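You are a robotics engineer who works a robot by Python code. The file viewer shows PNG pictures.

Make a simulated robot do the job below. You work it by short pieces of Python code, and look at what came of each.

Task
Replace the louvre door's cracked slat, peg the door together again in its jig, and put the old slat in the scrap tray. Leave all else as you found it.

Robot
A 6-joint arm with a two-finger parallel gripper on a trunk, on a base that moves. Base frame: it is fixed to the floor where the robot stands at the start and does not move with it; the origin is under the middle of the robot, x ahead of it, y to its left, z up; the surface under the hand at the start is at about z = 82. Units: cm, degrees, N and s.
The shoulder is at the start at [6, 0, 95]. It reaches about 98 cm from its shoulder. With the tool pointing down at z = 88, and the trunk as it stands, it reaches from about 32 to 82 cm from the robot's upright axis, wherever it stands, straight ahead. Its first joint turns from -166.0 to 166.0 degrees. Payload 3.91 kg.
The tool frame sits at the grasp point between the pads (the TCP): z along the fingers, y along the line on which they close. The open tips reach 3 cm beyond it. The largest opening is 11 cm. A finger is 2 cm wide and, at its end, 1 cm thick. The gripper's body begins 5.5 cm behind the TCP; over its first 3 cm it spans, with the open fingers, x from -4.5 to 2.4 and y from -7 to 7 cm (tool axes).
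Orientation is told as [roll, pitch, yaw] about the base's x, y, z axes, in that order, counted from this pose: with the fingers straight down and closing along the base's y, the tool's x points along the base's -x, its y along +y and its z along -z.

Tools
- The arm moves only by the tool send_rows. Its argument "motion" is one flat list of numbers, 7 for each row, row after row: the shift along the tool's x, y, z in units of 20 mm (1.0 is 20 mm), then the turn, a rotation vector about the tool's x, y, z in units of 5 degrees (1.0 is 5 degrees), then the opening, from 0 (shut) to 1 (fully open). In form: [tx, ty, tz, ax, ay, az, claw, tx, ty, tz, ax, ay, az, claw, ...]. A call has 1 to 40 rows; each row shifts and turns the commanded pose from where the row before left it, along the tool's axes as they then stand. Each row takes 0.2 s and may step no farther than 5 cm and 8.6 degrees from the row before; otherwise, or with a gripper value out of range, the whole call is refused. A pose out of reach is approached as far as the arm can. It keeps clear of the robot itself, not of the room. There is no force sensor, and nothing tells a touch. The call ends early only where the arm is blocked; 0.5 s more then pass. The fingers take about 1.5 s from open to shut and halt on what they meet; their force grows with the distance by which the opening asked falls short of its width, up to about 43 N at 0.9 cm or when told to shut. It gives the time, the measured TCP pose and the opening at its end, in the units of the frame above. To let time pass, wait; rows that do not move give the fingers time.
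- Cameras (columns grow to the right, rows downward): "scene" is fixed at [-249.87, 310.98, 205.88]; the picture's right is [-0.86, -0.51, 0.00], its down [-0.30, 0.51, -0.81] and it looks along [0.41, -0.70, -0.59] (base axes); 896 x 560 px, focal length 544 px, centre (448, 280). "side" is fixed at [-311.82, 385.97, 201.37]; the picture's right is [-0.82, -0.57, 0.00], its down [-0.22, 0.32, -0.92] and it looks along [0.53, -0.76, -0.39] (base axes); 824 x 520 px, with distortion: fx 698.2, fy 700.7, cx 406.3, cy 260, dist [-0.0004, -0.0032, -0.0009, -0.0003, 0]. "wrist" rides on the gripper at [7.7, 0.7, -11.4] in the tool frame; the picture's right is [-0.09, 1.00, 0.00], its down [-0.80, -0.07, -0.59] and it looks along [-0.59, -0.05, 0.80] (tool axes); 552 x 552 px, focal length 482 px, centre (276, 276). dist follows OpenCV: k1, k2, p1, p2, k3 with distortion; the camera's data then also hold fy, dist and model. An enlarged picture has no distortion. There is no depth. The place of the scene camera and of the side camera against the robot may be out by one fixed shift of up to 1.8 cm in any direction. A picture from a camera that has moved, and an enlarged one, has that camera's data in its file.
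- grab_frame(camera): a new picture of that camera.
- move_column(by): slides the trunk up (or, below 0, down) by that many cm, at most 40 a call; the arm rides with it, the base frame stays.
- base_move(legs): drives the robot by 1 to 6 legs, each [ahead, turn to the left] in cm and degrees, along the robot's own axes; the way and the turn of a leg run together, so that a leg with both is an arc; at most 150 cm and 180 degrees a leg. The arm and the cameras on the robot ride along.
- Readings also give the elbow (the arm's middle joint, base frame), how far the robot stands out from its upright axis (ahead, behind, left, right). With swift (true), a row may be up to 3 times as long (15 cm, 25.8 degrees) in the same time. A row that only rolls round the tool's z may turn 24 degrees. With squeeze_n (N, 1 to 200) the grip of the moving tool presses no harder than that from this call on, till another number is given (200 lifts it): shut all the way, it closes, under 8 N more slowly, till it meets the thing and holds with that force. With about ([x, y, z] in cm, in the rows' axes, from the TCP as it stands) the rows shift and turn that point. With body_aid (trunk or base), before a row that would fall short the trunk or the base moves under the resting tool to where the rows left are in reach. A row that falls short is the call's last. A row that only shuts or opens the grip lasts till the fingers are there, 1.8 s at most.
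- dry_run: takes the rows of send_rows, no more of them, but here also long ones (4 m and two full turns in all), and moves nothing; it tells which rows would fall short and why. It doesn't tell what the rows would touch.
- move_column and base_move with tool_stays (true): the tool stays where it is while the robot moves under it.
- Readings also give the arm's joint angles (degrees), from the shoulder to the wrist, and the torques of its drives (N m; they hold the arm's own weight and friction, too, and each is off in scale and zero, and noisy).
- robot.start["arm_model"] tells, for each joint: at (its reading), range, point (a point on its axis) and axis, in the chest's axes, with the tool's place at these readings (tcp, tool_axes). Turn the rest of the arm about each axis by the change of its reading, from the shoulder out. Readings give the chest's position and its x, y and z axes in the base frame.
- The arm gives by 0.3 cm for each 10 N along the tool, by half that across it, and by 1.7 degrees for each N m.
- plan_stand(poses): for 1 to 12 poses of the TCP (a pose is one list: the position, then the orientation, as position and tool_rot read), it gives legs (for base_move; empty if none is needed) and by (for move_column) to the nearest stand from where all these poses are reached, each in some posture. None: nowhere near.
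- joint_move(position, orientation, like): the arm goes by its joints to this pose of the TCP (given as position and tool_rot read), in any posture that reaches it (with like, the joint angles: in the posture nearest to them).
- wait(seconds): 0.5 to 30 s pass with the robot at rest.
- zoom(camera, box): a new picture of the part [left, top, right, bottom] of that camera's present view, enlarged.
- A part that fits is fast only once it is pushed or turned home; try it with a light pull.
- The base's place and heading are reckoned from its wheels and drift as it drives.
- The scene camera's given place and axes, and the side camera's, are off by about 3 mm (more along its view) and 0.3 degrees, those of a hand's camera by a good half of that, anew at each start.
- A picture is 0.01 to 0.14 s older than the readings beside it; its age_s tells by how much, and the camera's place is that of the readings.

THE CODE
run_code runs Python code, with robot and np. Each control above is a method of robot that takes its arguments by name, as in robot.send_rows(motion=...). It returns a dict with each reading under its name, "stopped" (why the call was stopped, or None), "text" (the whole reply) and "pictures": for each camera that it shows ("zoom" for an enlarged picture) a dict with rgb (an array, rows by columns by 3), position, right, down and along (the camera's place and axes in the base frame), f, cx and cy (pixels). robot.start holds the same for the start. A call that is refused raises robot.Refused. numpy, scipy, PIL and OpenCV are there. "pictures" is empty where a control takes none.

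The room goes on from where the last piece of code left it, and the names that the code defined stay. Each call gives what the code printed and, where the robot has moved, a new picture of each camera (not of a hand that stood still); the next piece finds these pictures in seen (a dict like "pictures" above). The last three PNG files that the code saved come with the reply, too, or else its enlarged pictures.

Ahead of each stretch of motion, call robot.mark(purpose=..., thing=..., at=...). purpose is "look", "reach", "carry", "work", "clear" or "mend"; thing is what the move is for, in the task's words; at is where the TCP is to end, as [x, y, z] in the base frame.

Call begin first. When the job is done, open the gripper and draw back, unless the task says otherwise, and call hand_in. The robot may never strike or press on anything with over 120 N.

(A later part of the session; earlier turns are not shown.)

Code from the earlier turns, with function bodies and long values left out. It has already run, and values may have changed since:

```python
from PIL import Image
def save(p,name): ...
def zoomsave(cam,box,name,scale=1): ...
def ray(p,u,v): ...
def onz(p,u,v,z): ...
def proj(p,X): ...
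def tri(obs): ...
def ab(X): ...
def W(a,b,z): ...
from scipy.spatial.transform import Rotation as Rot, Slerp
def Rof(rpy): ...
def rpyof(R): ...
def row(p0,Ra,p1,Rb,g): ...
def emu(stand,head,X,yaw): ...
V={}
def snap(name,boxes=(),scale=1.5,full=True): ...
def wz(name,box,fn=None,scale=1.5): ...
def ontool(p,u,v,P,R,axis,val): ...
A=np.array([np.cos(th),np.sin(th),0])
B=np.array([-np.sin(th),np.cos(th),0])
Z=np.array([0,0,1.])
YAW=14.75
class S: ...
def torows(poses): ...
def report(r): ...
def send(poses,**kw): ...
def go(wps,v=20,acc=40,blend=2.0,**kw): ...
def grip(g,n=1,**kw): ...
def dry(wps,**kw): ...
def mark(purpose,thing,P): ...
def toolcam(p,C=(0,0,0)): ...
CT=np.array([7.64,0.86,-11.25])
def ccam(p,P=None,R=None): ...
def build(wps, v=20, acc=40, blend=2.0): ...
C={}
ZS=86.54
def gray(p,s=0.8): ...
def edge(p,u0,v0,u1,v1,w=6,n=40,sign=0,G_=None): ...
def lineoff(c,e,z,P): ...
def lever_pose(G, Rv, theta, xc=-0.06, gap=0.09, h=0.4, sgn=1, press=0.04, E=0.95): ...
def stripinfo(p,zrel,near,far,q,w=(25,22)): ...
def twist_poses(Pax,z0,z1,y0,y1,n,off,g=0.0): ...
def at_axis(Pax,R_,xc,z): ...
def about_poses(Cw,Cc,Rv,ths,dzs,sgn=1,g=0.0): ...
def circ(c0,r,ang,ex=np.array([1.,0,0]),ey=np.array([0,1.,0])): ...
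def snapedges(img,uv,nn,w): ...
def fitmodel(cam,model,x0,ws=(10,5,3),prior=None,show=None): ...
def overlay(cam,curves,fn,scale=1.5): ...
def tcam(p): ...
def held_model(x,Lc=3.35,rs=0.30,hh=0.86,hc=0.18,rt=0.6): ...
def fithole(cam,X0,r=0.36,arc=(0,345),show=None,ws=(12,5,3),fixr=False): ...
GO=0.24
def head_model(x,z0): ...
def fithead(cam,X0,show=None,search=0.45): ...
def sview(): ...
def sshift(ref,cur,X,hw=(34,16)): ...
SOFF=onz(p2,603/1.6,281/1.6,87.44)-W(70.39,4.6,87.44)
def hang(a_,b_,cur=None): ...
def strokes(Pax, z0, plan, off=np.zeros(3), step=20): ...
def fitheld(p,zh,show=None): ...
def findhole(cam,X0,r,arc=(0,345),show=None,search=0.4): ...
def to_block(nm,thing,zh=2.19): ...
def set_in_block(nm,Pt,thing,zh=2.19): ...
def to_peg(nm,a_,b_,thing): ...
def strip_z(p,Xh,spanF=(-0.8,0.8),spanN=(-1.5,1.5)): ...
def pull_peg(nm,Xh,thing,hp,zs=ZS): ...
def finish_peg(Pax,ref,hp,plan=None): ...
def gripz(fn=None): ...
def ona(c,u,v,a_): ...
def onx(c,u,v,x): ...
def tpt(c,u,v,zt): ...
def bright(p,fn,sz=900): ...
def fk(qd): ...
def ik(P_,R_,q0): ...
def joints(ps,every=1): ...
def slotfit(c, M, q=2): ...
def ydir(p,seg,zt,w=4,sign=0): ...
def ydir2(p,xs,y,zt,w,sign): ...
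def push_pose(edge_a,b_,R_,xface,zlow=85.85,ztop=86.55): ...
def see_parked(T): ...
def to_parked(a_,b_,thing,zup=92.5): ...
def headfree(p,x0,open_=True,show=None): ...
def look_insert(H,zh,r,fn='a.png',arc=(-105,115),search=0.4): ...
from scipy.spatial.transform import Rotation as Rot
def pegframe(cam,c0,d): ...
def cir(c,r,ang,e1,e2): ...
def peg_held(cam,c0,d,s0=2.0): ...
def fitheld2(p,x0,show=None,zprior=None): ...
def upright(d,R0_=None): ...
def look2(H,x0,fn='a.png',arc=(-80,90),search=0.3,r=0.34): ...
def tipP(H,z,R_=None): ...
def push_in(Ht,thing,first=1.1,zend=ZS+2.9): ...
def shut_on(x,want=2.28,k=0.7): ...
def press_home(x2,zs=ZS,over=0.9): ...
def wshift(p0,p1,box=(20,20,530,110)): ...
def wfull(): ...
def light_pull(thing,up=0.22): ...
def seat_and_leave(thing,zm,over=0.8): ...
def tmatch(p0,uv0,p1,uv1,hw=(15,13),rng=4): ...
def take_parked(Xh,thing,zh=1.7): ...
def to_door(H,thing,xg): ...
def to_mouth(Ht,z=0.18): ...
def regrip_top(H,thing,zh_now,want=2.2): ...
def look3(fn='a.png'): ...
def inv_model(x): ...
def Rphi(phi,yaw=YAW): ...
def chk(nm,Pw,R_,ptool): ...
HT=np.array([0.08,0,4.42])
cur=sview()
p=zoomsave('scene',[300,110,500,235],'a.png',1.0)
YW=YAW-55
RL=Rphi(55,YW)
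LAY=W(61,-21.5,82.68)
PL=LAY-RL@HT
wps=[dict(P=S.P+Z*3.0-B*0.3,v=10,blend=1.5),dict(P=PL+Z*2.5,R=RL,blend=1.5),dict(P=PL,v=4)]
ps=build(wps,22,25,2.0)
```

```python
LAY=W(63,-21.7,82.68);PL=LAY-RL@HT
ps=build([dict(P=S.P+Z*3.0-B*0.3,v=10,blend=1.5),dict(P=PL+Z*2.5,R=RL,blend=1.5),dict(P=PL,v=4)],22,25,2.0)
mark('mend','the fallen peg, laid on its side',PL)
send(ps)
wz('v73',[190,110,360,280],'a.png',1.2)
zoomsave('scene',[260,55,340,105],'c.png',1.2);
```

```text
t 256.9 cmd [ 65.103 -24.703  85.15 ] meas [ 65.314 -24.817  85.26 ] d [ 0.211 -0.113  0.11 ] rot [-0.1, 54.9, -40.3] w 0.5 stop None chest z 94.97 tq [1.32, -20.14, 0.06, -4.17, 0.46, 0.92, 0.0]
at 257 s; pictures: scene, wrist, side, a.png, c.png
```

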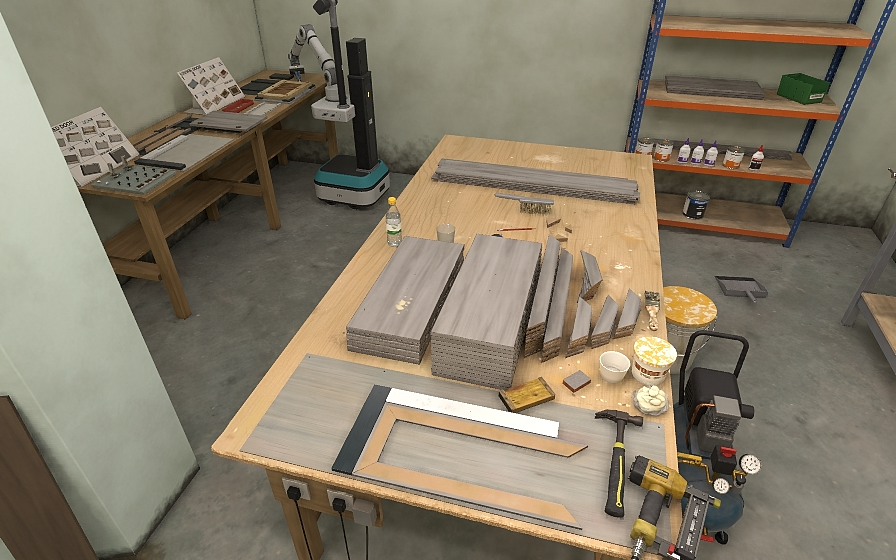

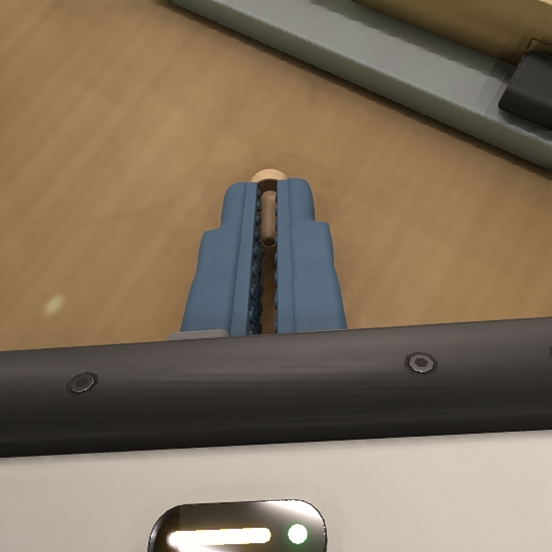

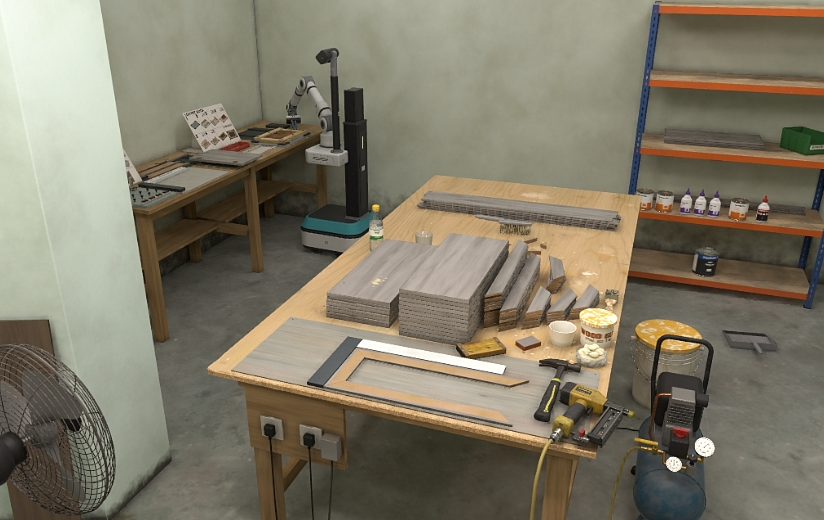

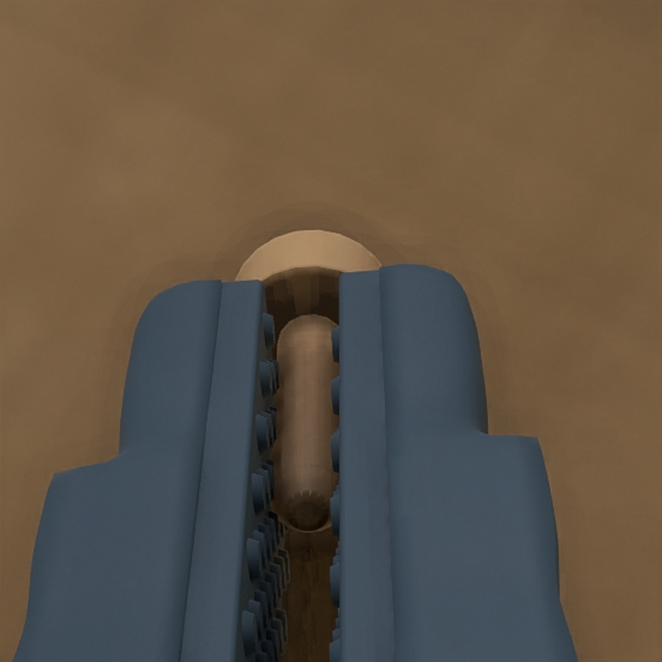

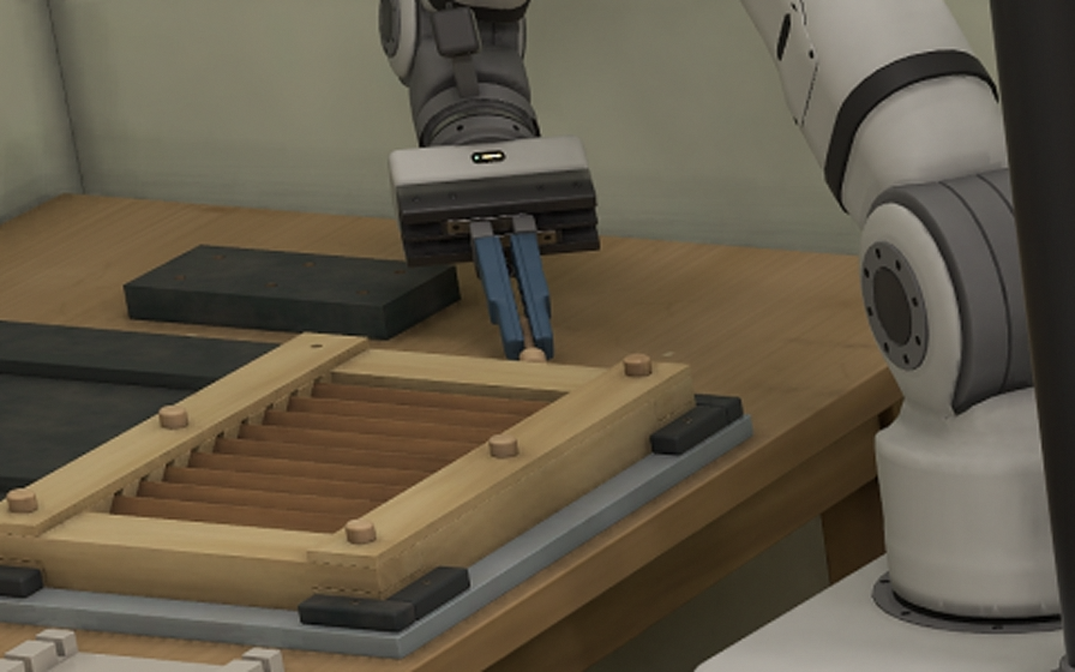

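```python
send([(S.P-Z*0.25,RL,0.0)])
dz=S.last['position'][2]+0.05-S.P[2];print('head top centre z',(S.P+RL@HT)[2]+dz)
grip(0.17)
V['f74']=wfull();C['f74']=ccam(V['f74'])
wz('v74',[190,110,360,280],'a.png',1.4);
```

```text
t 257.5 cmd [ 65.103 -24.703  84.9  ] meas [ 65.399 -24.808  84.94 ] d [ 0.296 -0.105  0.04 ] rot [0.0, 54.9, -40.3] w 0.5 stop None chest z 94.97 tq [1.22, -19.69, -0.09, -3.93, 0.51, 0.9, -0.01]
head top centre z 82.52032431487149
t 258.2 cmd [ 65.103 -24.703  84.9  ] meas [ 65.44 -24.85  84.91] d [ 0.337 -0.147  0.01 ] rot [0.0, 54.9, -40.3] w 1.86 stop None chest z 94.97 tq [1.11, -19.78, -0.09, -4.14, 0.49, 1.01, 0.04]
at 258 s; pictures: scene, wrist, side, a.png
```

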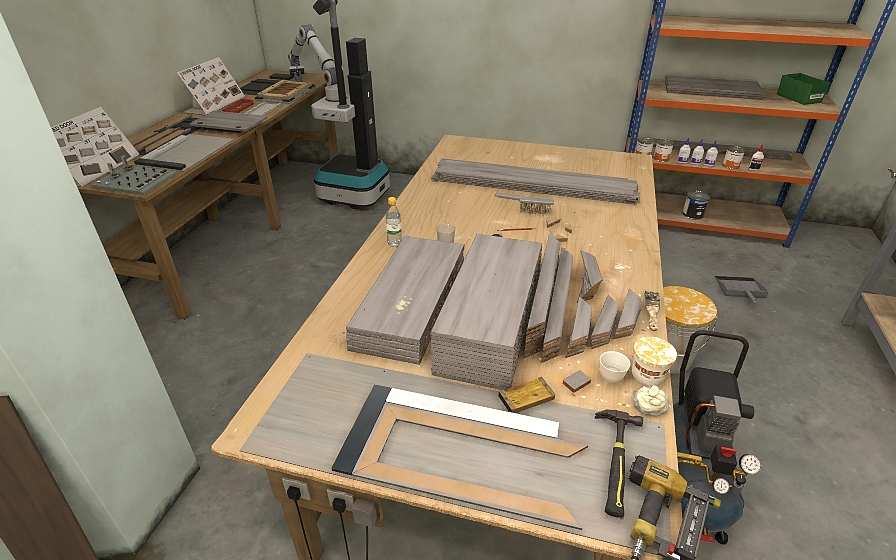

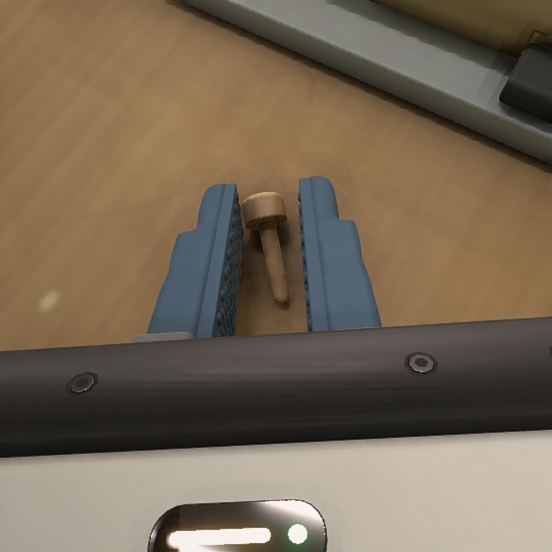

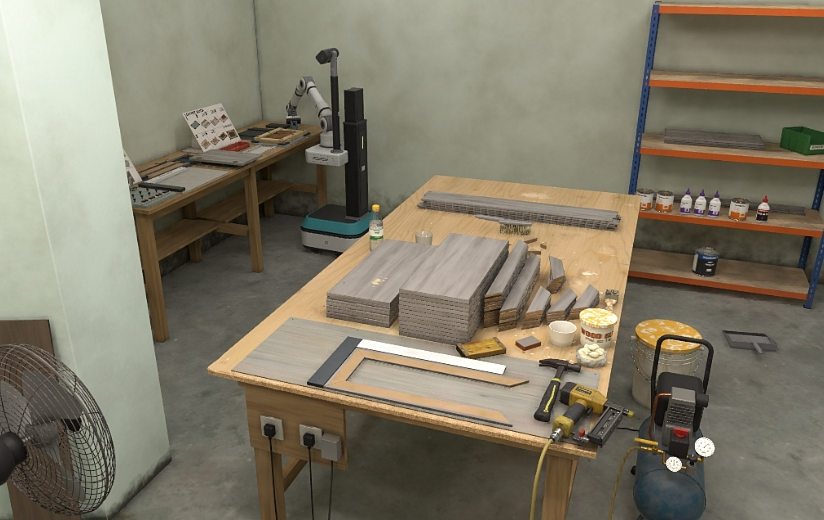

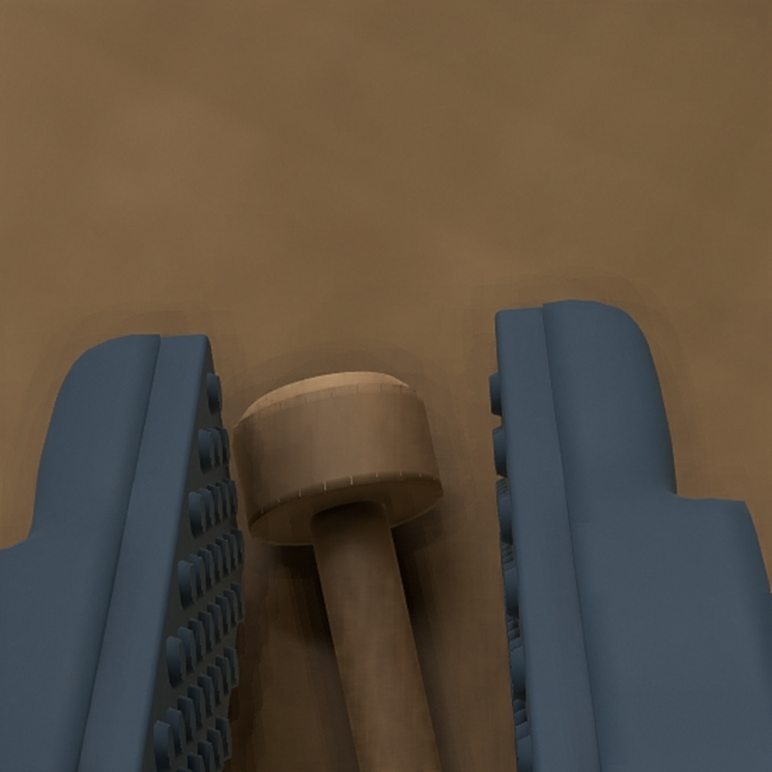

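```python
p=wz('v75',[200,175,340,315]);cw=ccam(p)
def sides(c0,d,e1,e2,r,s0,s1,n,cam):
    out=[]
    for sg in (1,-1):
        dist=np.linalg.norm(np.cross(np.array(cam['position'])-c0,d));ca=r/dist
        out.append(np.array([c0+d*t+r*(ca*e1+sg*np.sqrt(1-ca*ca)*e2) for t in np.linspace(s0,s1,n)]))
    return out
def peg_under(cam,c0,d):
    d,e1,e2=pegframe(cam,c0,d);L=np.linspace
    return [cir(c0,.6,L(-50,50,12),e1,e2),cir(c0+d*.15,.75,L(-70,70,14),e1,e2),cir(c0+d*.862,.75,L(-70,70,14),e1,e2),cir(c0+d*3.7,.165,L(120,240,7),e1,e2)]+sides(c0,d,e1,e2,.296,1.3,3.2,12,cam)+sides(c0,d,e1,e2,.75,.25,.8,5,cam)
def dirof(az,el): return (np.cos(np.radians(az))*A+np.sin(np.radians(az))*B)*np.cos(np.radians(el))+Z*np.sin(np.radians(el))
f=C['f74']
c0=onz(f,264,200,82.9);t0=onz(f,283,301,82.25);dd=ab(t0)-ab(c0);az=np.degrees(np.arctan2(dd[1],dd[0]));print(ab(c0),ab(t0),az)
sh=[]
x,rms=fitmodel(cw,lambda x:peg_under(cw,np.array(x[:3]),dirof(x[3],x[4])),[*c0,az,-10.6],ws=(14,8,4,3,3),show=sh,prior=[9,9,0.5,99,5])
print(ab(np.array(x[:3])),x[3:],rms);overlay(cw,sh,'a.png',1.4)
XL=x.copy()
```

```text
[ 63.274 -22.481  82.9  ] [ 65.585 -25.048  82.25 ] -47.997808462774856
[ 63.257 -22.623  83.105] [-46.01  -4.64] 0.9817863783257404
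at 258 s; pictures: a.png
```

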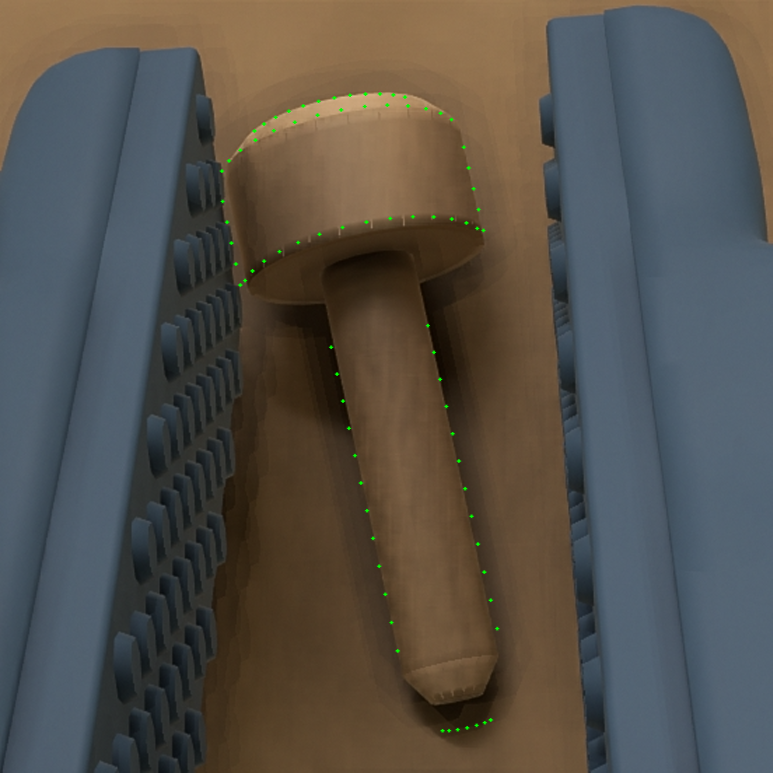

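```python
def peg_under(cam,c0,d,Lt=3.62):
    d,e1,e2=pegframe(cam,c0,d);L=np.linspace
    return [cir(c0,.6,L(-50,50,12),e1,e2),cir(c0+d*.15,.75,L(-70,70,14),e1,e2),cir(c0+d*.862,.75,L(-70,70,14),e1,e2),cir(c0+d*.862,.75,L(105,145,6),e1,e2),cir(c0+d*.862,.75,L(215,255,6),e1,e2),cir(c0+d*Lt,.165,L(120,240,7),e1,e2)]+sides(c0,d,e1,e2,.296,1.3,3.2,12,cam)+sides(c0,d,e1,e2,.75,.25,.8,5,cam)
res_=[]
for z0 in (82.8,82.95):
  for el in (-9,-12):
    c1=onz(cw,*proj(cw,XL[:3]),z0);sh=[]
    x,rms=fitmodel(cw,lambda x:peg_under(cw,np.array(x[:3]),dirof(x[3],x[4]),x[5]),[*c1,-47,el,3.65],ws=(6,4,3,3),show=sh,prior=[9,9,0.5,99,5,0.2])
    print(ab(np.array(x[:3])),x[3:],rms);res_.append((rms,x,sh))
rms,x,sh=min(res_,key=lambda r:r[0]);overlay(cw,sh,'a.png',1.4);XL=x.copy()
```

```text
[ 63.095 -22.416  82.68 ] [-46.688  -7.256   3.657] 0.25866628575598943
[ 63.092 -22.408  82.632] [-46.751  -9.414   3.639] 0.44032354421313513
[ 63.096 -22.418  82.684] [-46.681  -7.281   3.831] 0.29619203186305465
[ 63.083 -22.4    82.598] [-46.732  -9.613   3.758] 0.5667140201696362
at 258 s; pictures: a.png
```

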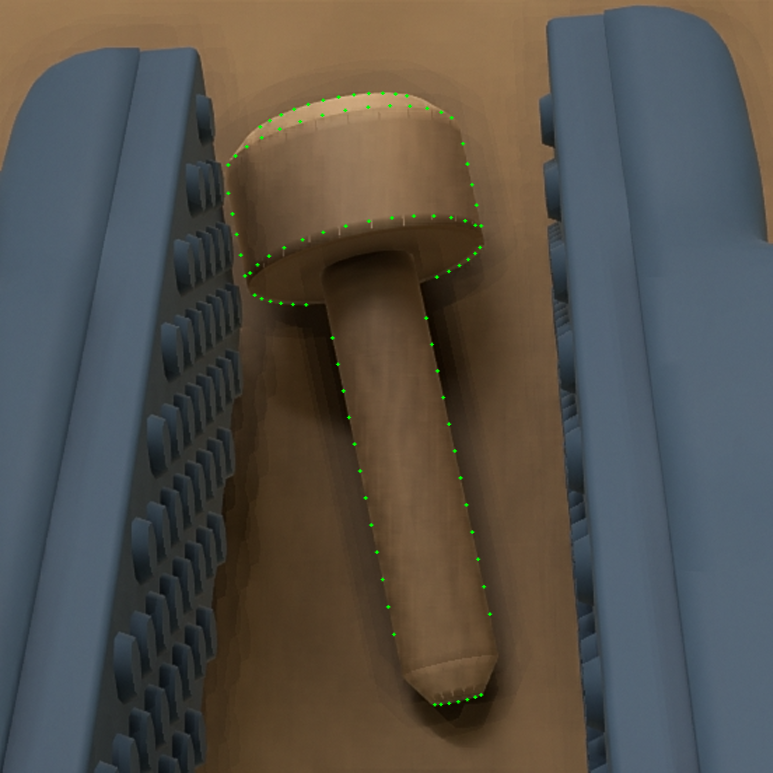

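```python
dL=dirof(XL[3],XL[4]);HC=np.array(XL[:3])+0.5*dL+Z*0.08   # head centre, with the table at 81.9
YP=YAW+XL[3];RK=Rphi(-18,YP);PT=np.array([0.3,0,2.4])
PK=HC-RK@PT
print('corner z at grasp',(PK+RK@np.array([0.97,0,3]))[2])
FT=np.array([0,0,2.6])
F0=S.P+S.R@FT;F1=PK+RK@FT
Rm=Slerp([0,1],Rot.from_matrix([S.R,RK]))
wps=[dict(P=F0+Z*1.2-Rm(0.03).as_matrix()@FT,R=Rm(0.03).as_matrix(),g=GO,v=6,blend=0.8)]
for t in (0.35,0.7): R_=Rm(t).as_matrix();wps.append(dict(P=F0+(F1-F0)*t+Z*2.0-R_@FT,R=R_))
wps.append(dict(P=PK+Z*1.5,R=RK))
ps=build(wps,21,25,2.0);joints(ps,2);print(robot.dry_run(motion=torows(ps))['text'])
for P_,R_,g in ps[::2]: print('low tip',min((P_+R_@np.array([x_,0,3]))[2] for x_ in (-1,1)).round(2),'camera',ab(P_+R_@CT).round(1))
```

```text
corner z at grasp 81.91932559022317
0 [ 65.1 -24.7  85.5] [31. 45. 88. 17. 98. 15.] 0.0
2 [ 65.  -24.5  86.4] [31. 42. 91. 15. 94. 15.] 0.0
4 [ 64.7 -24.2  87. ] [29. 35. 97. 13. 83. 14.] 0.0
6 [ 64.4 -23.8  87.4] [ 27.  28. 105.  10.  69.  15.] 0.0
8 [ 64.  -23.4  87.4] [ 25.  21. 114.   6.  54.  18.] 0.0
10 [ 63.6 -22.9  87.1] [ 22.  15. 123.  -1.  38.  24.] 0.0
12 [ 63.2 -22.6  86.7] [ 20.  12. 129. -13.  26.  35.] 0.0
14 [ 63.1 -22.4  86.6] [ 19.  11. 132. -21.  22.  43.] 0.0
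every row is in reach
low tip 82.96 camera [ 68.4 -27.9  98.3]
low tip 83.67 camera [ 67.5 -26.8  99.6]
low tip 84.0 camera [ 65.6 -24.4 100.6]
low tip 84.25 camera [ 63.2 -21.4 100.8]
low tip 84.3 camera [ 60.7 -18.6  99.8]
low tip 84.05 camera [ 58.4 -16.1  97.8]
low tip 83.57 camera [ 56.9 -14.6  95.7]
low tip 83.41 camera [ 56.4 -14.   94.9]
at 258 s; pictures: scene, wrist, side
```

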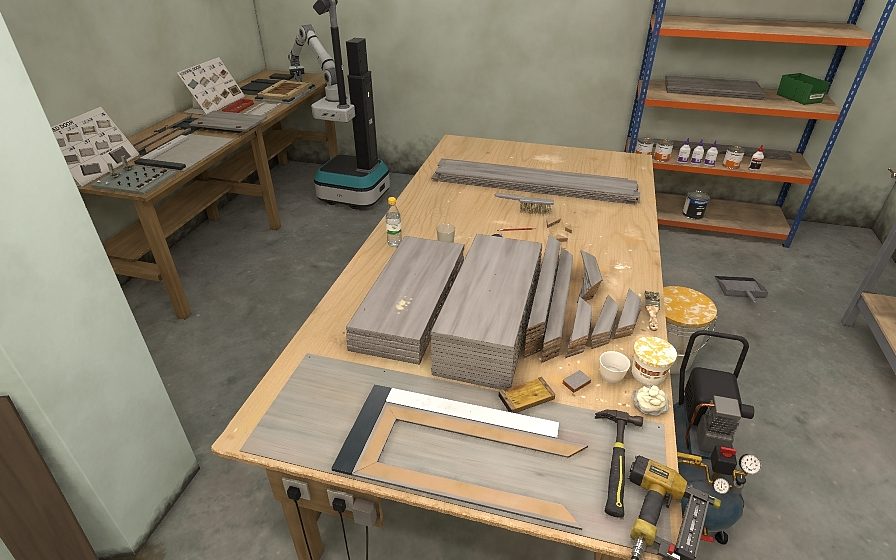

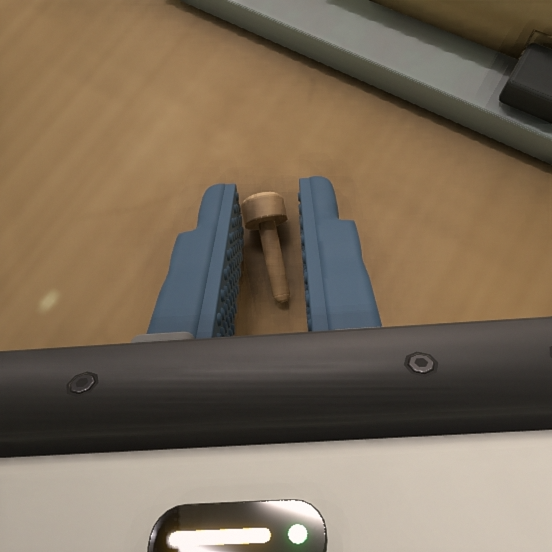

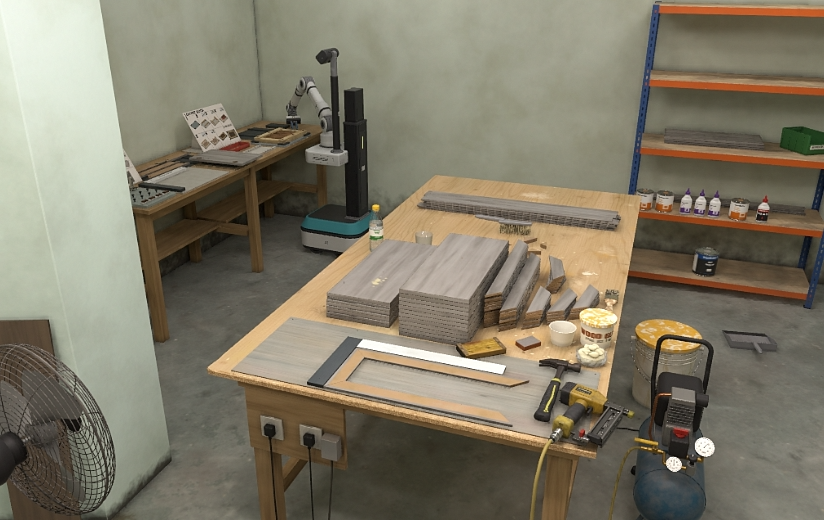

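```python
mark('mend','the fallen peg, by its head',PK)
send([(S.P.copy(),S.R.copy(),GO)]+ps)
p=wz('v76',[200,130,340,270]);cw=ccam(p)
def peg_top(cam,c0,d):
    d,e1,e2=pegframe(cam,c0,d);L=np.linspace
    return [cir(c0,.6,L(-70,70,14),e1,e2),cir(c0+d*.15,.75,L(-70,70,14),e1,e2),cir(c0+d*.15,.75,L(125,235,12),e1,e2),cir(c0+d*.862,.75,L(-70,70,14),e1,e2),cir(c0+d*3.315,.296,L(-60,60,8),e1,e2)]+sides(c0,d,e1,e2,.296,2.2,3.2,10,cam)
Image.fromarray(np.asarray(p['rgb']).astype(np.uint8)).resize((773,773)).save('b.png')
overlay(cw,[proj(cw,c) for c in peg_top(cw,np.array(XL[:3])+Z*0.08,dL)],'a.png',1.4)
```

```text
t 262.3 cmd [ 63.122 -22.445  86.572] meas [ 63.483 -22.618  86.73 ] d [ 0.361 -0.173  0.158] rot [-0.1, -17.9, -32.0] w 2.67 stop None chest z 94.97 tq [1.24, -10.48, -0.03, -4.33, 0.07, -0.21, 0.04]
at 262 s; pictures: scene, wrist, side, b.png, a.png
```

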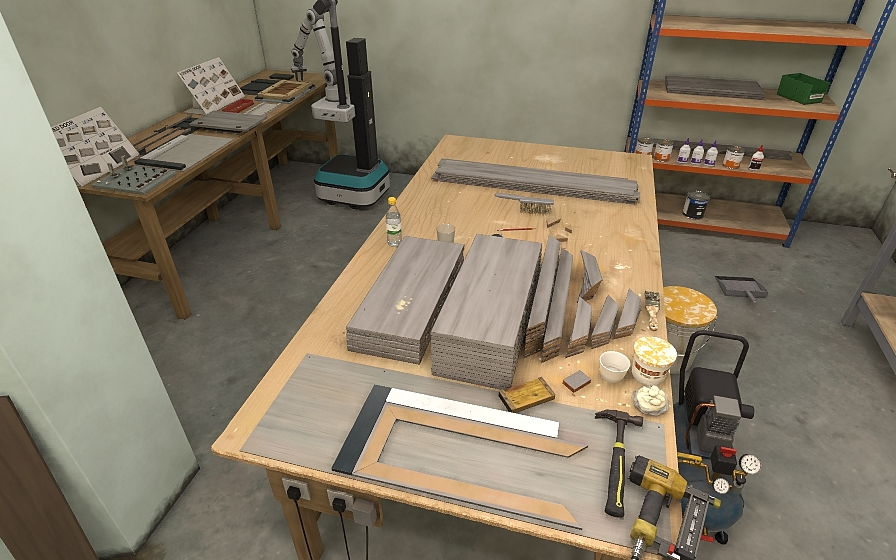

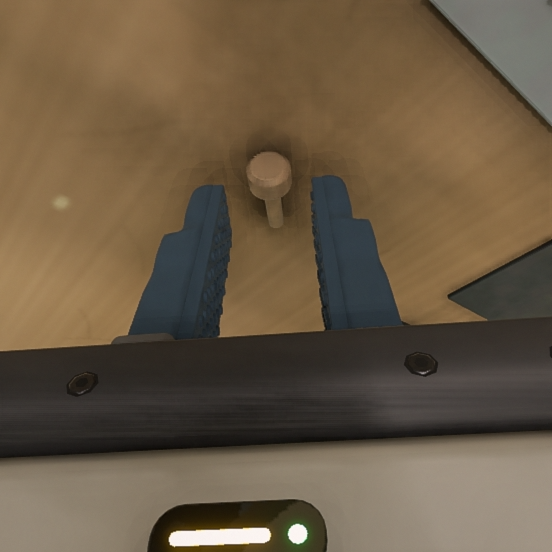

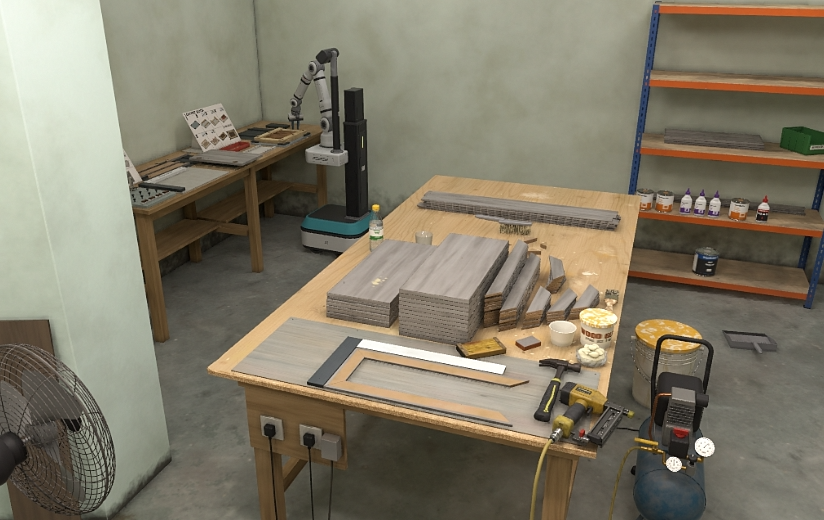

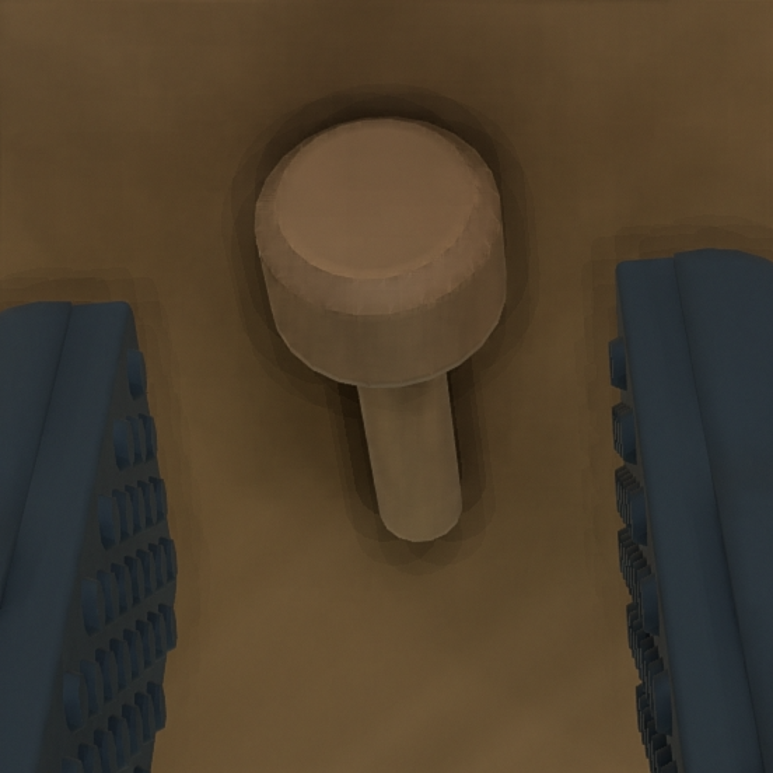

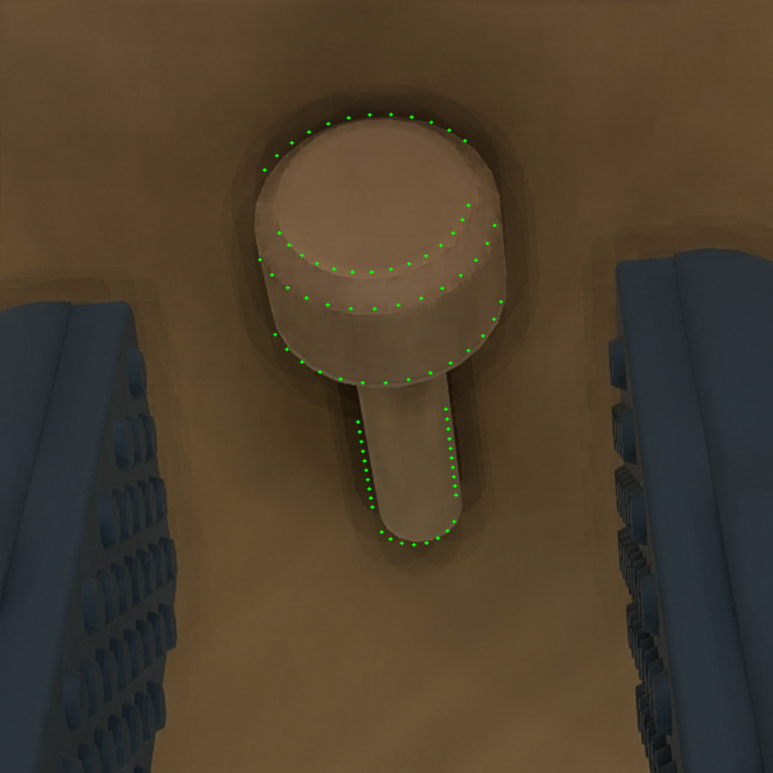

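```python
def fit_lying(p,x0,fn='a.png',ws=(7,4,3,3),pr=(9,9,0.4,99,3)):
    cw=ccam(p);sh=[]
    x,rms=fitmodel(cw,lambda x:peg_top(cw,np.array(x[:3]),dirof(x[3],x[4])),x0,ws=ws,show=sh,prior=list(pr));overlay(cw,sh,fn,1.4)
    d_=dirof(x[3],x[4]);hc=np.array(x[:3])+0.5*d_
    print(ab(np.array(x[:3])),x[3:],round(rms,2),'head centre in tool',S.R.T@(hc-S.P),'dir in tool',S.R.T@d_)
    return x,hc
x,hc=fit_lying(V['v76'],[*(np.array(XL[:3])+Z*0.05),XL[3],-8])
PK=np.r_[hc[:2],HC[2]]-RK@PT
go([dict(P=PK+Z*0.6,v=3),dict(P=PK,v=2)],blend=0.3)
p=wz('v77',[200,150,340,290])
x,hc=fit_lying(p,x,ws=(14,8,4,3,3))
print('corner above table',(S.P+RK@np.array([0.97,0,3]))[2]-(hc[2]-0.8))
```

```text
[ 63.161 -22.458  82.724] [-46.444  -8.191] 0.23 head centre in tool [0.706 0.021 3.891] dir in tool [-0.897  0.004  0.441]
t 263.5 cmd [ 63.189 -22.485  85.072] meas [ 63.552 -22.75   85.02 ] d [ 0.363 -0.266 -0.052] rot [-0.1, -17.8, -32.0] w 2.67 stop None chest z 94.97 tq [1.23, -10.47, 0.03, -4.16, 0.05, -0.27, 0.03]
[ 63.099 -22.38   82.77 ] [-46.402  -8.271] 0.24 head centre in tool [0.394 0.009 2.368] dir in tool [-0.897  0.005  0.443]
corner above table 0.02103008945115903
at 264 s; pictures: scene, wrist, side, a.png
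```

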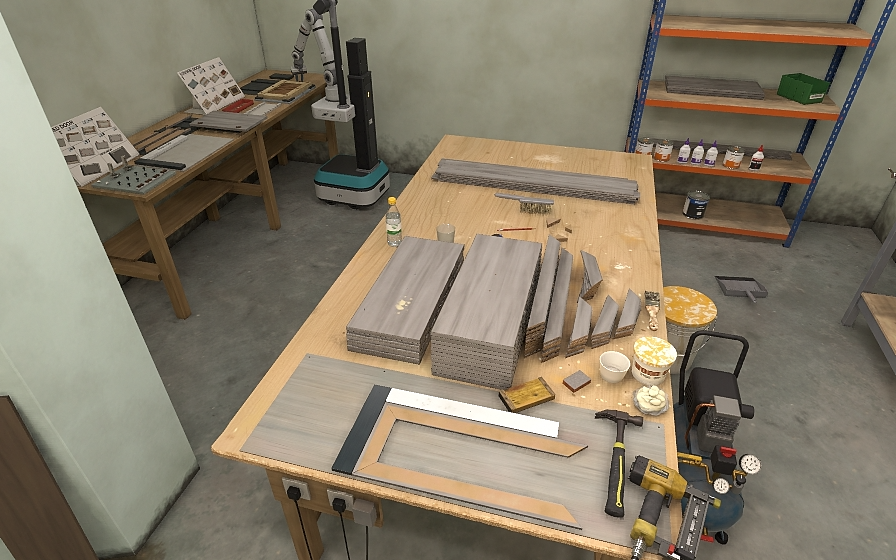

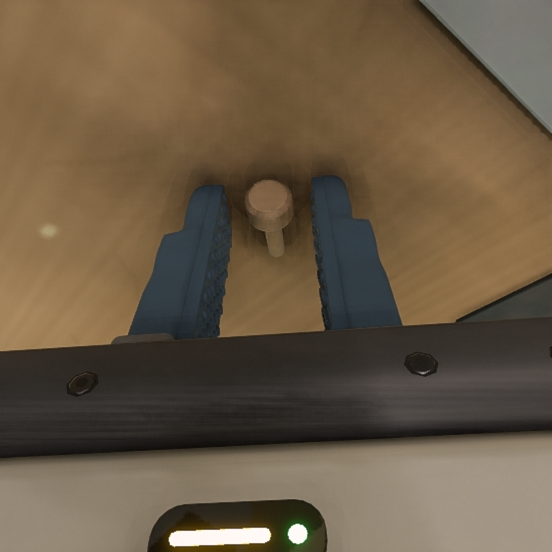

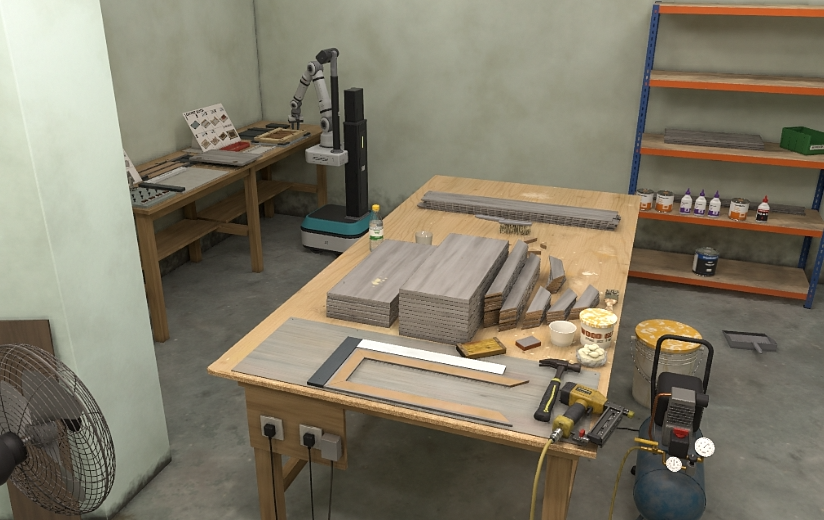

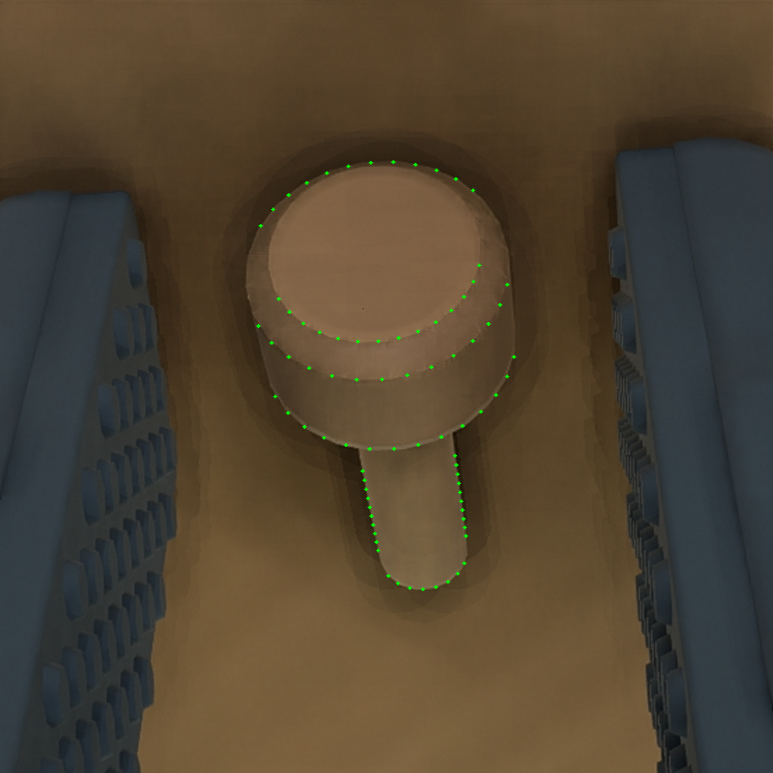

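```python
def fit_tool(p,x0,fn='a.png',ws=(7,4,3,3),model=None,zp=0.3,extra=None):
    c=tcam(p);sh=[]
    dt=lambda x:np.array([-np.sin(np.radians(x[3])),x[4],np.cos(np.radians(x[3]))])
    def md(x):
        d,e1,e2=pegframe(c,np.array(x[:3]),dt(x));L=np.linspace;c0=np.array(x[:3])
        return [cir(c0,.6,L(-60,60,14),e1,e2),cir(c0+d*.15,.75,L(-50,50,14),e1,e2),cir(c0+d*.15,.75,L(135,225,12),e1,e2),cir(c0+d*.862,.75,L(-45,45,14),e1,e2),cir(c0+d*3.315,.296,L(-60,60,8),e1,e2)]+sides(c0,d,e1,e2,.296,2.3,3.2,10,c)
    x,rms=fitmodel(c,md,x0,ws=ws,show=sh,prior=[9,9,zp,30,9]);overlay(c,sh,fn,1.4)
    d=dt(x);d/=np.linalg.norm(d);print('held',x,round(rms,2),'head centre',x[:3]+0.5*d,'tip',x[:3]+3.66*d)
    return x,d,sh
c0t=S.R.T@(np.array(x[:3])-S.P)
grip(0.0,squeeze_n=12)
xt,d,_=fit_tool(wz('v78',[200,150,340,290]),[*c0t,63.7,0],'b.png')
assert 1.3<S.last['width']<1.55
mark('mend','the fallen peg, turned upright',S.P+Z*1.2)
go([dict(P=S.P+Z*1.2)],v=4)
xt,d,_=fit_tool(wz('v79',[200,150,340,290]),xt,'a.png')
```

```text
t 264.9 cmd [ 63.189 -22.485  85.072] meas [ 63.567 -22.733  85.01 ] d [ 0.378 -0.249 -0.062] rot [-0.1, -17.9, -32.0] w 1.39 stop None chest z 94.97 tq [1.17, -10.92, -0.08, -4.0, 0.11, -0.22, 0.03]
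held [ 0.84  -0.007  2.109 63.56  -0.002] 0.24 head centre [ 0.392 -0.008  2.332] tip [-2.437 -0.013  3.739]
t 265.8 cmd [ 63.189 -22.485  86.272] meas [ 63.563 -22.67   86.35 ] d [ 0.374 -0.186  0.078] rot [-0.1, -17.9, -32.0] w 1.39 stop None chest z 94.97 tq [1.17, -10.55, -0.02, -4.25, 0.03, -0.16, 0.05]
held [ 0.838 -0.007  2.117 63.552 -0.002] 0.24 head centre [ 0.391 -0.008  2.34 ] tip [-2.438 -0.014  3.747]
at 266 s; pictures: scene, wrist, side, b.png, a.png
```

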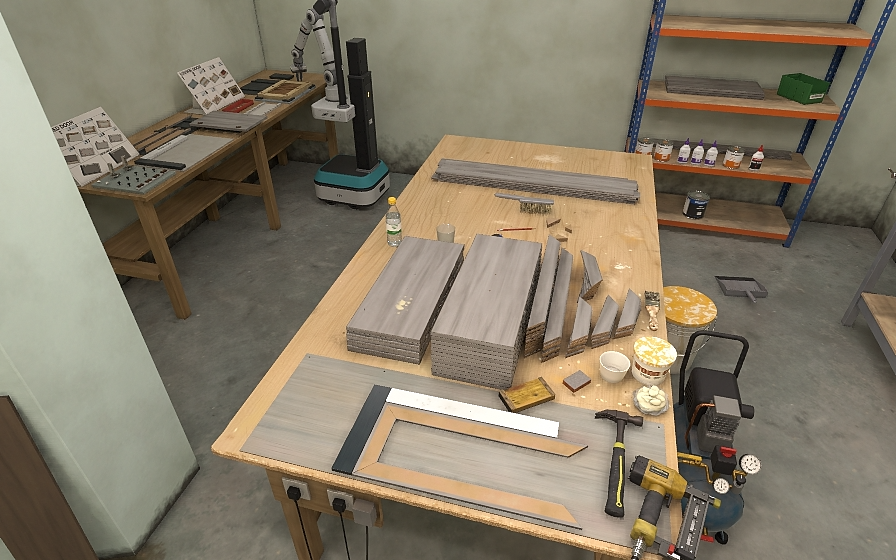

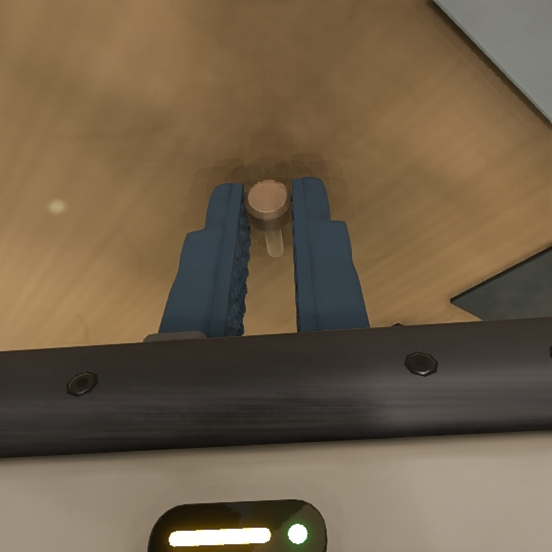

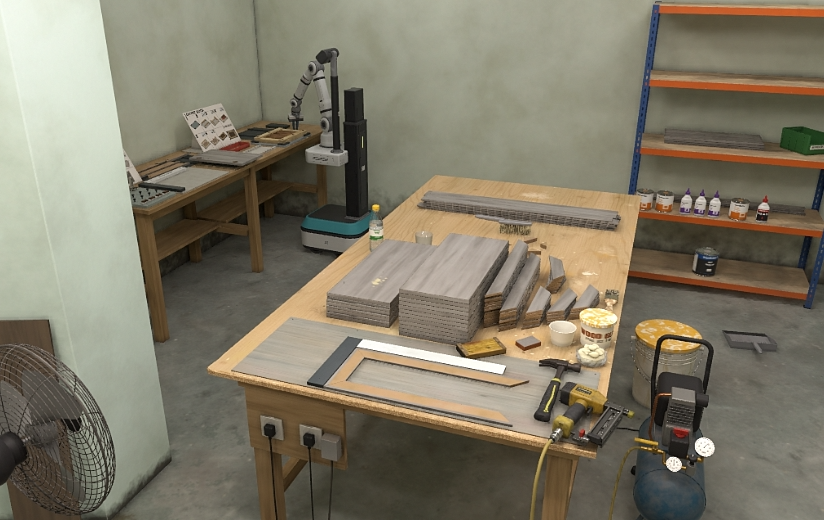

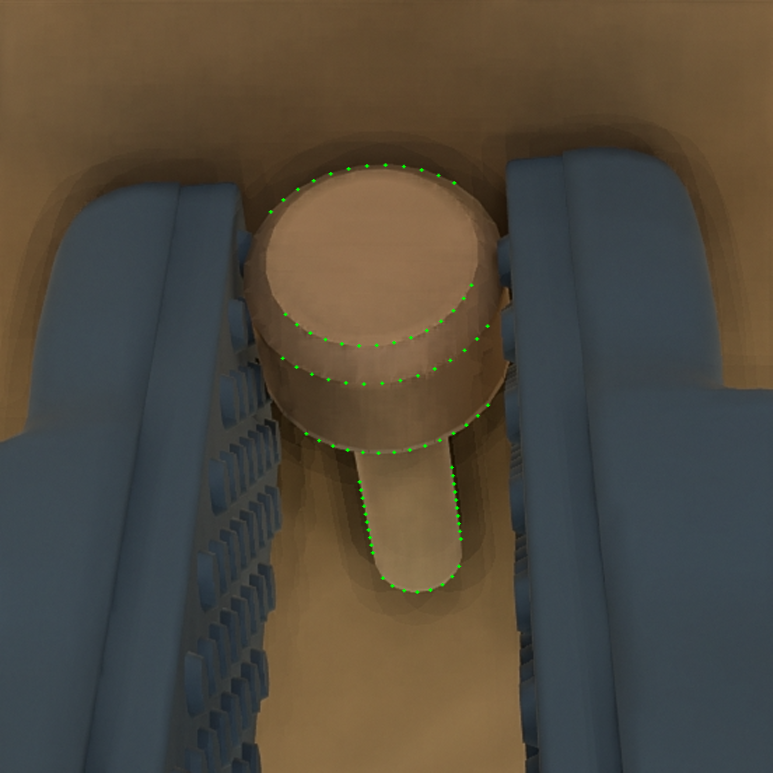

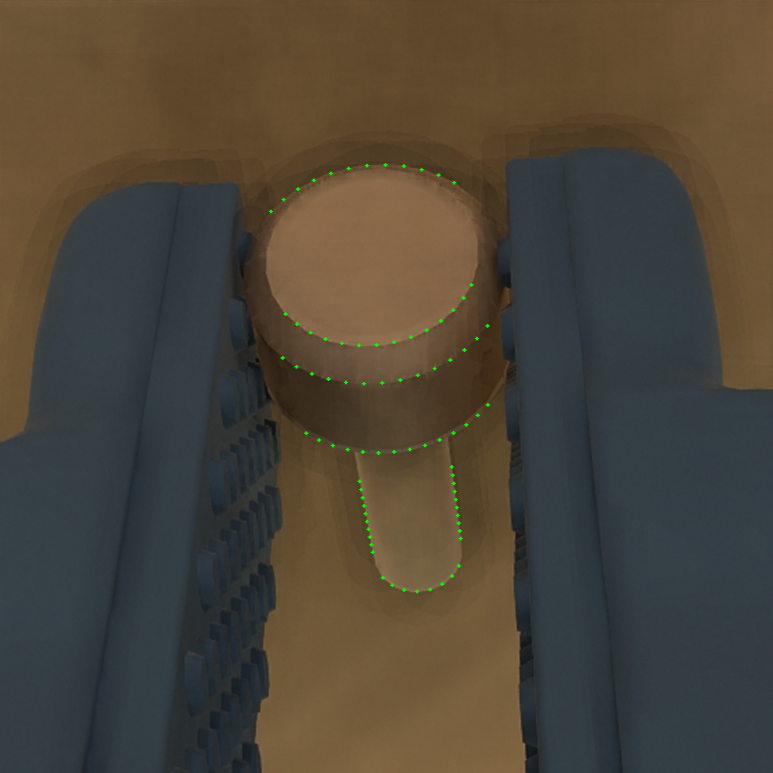

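```python
HFR=onz(C['f70'],487,85,ZS-0.19);print('FR hole',ab(HFR))
tip=xt[:3]+3.66*d
YF=YAW-68;RF=upright(d,Rphi(xt[3],YF));print(rpyof(RF),RF@d)
Rm=Slerp([0,1],Rot.from_matrix([S.R,RF]))
HFRt=W(70.45,-11.1,ZS)
T0=S.P+S.R@tip;print(ab(T0))
def wp(Tw,t,**k): R_=Rm(t).as_matrix();return dict(P=Tw-R_@tip,R=R_,**k)
wps=[wp(W(66.8,-22.5,85.6),0.3),wp(W(68.8,-17.0,87.9),0.72),wp(HFRt+Z*1.8,1.0,blend=0.8),wp(HFRt+Z*0.8,1.0,v=5)]
ps=build(wps,21,25,2.0);joints(ps,2);print(robot.dry_run(motion=torows(ps))['text'])
for P_,R_,g in ps[::2]+ps[-1:]:
    cs_=[ab(P_+R_@np.array([x_,y_,-5.5])) for x_ in (-4.5,2.4) for y_ in (-7,7)]
    print('tip',ab(P_+R_@tip).round(1),'body',sorted(cs_,key=lambda c:c[2])[0].round(1),sorted(cs_,key=lambda c:c[2])[1].round(1),'camera',ab(P_+R_@CT).round(1))
```

```text
FR hole [ 70.515 -11.132  86.35 ]
[  0.241  63.552 -53.034] [ 0. -0. -1.]
[ 65.564 -25.024  83.462]
0 [ 63.3 -22.4  86.4] [ 19.  12. 131. -18.  22.  41.] 0.0
2 [ 63.9 -22.   87.3] [ 20.  13. 126.  -6.  31.  31.] 0.0
4 [ 65.  -21.3  88.9] [ 22.  16. 118.   5.  46.  24.] 0.0
6 [ 66.3 -20.2  90.3] [ 23.  21. 109.  12.  62.  22.] 0.0
8 [ 67.6 -18.9  91.3] [ 24.  26. 102.  18.  76.  23.] 0.0
10 [ 69.  -17.4  92.3] [24. 32. 95. 25. 88. 25.] 0.0
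12 [ 70.3 -15.   92.2] [24. 37. 92. 32. 97. 28.] 0.0
14 [ 71.2 -13.4  92.2] [ 23.  41.  90.  37. 102.  31.] 0.0
16 [ 71.3 -13.2  91.2] [ 23.  42.  90.  38. 101.  30.] 0.0
every row is in reach
tip [ 65.6 -24.9  83.5] body [ 55.5 -24.4  91. ] [ 65.7 -14.8  91. ] camera [ 56.7 -14.1  95. ]
tip [ 66.  -24.3  84.1] body [ 56.3 -24.2  92.1] [ 66.8 -15.   92.4] camera [ 58.  -14.5  97. ]
tip [ 66.6 -23.   85.1] body [ 62.2 -29.5  94. ] [ 57.9 -24.1  94.2] camera [ 60.6 -15.4 100.4]
tip [ 67.3 -21.2  86. ] body [ 63.6 -29.1  93.9] [ 75.1 -21.1  94.9] camera [ 63.7 -16.5 103.1]
tip [ 68.1 -19.   86.9] body [ 64.9 -28.2  93.5] [ 76.8 -21.   94.5] camera [ 66.8 -17.7 104.9]
tip [ 68.9 -16.7  87.9] body [ 65.9 -26.9  93. ] [ 78.3 -20.5  93.8] camera [ 69.9 -19.  105.8]
tip [ 69.8 -13.5  88.1] body [ 66.8 -24.3  91.6] [ 79.6 -18.6  92. ] camera [ 72.7 -19.1 105. ]
tip [ 70.4 -11.4  88.3] body [ 67.3 -22.5  90.7] [ 80.3 -17.2  90.8] camera [ 74.3 -19.1 104.2]
tip [ 70.4 -11.1  87.3] body [ 67.4 -22.2  89.6] [ 80.4 -17.   89.6] camera [ 74.6 -19.1 103. ]
tip [ 70.4 -11.1  87.3] body [ 67.4 -22.2  89.6] [ 80.4 -17.   89.6] camera [ 74.6 -19.1 103. ]
at 266 s; pictures: scene, wrist, side
```

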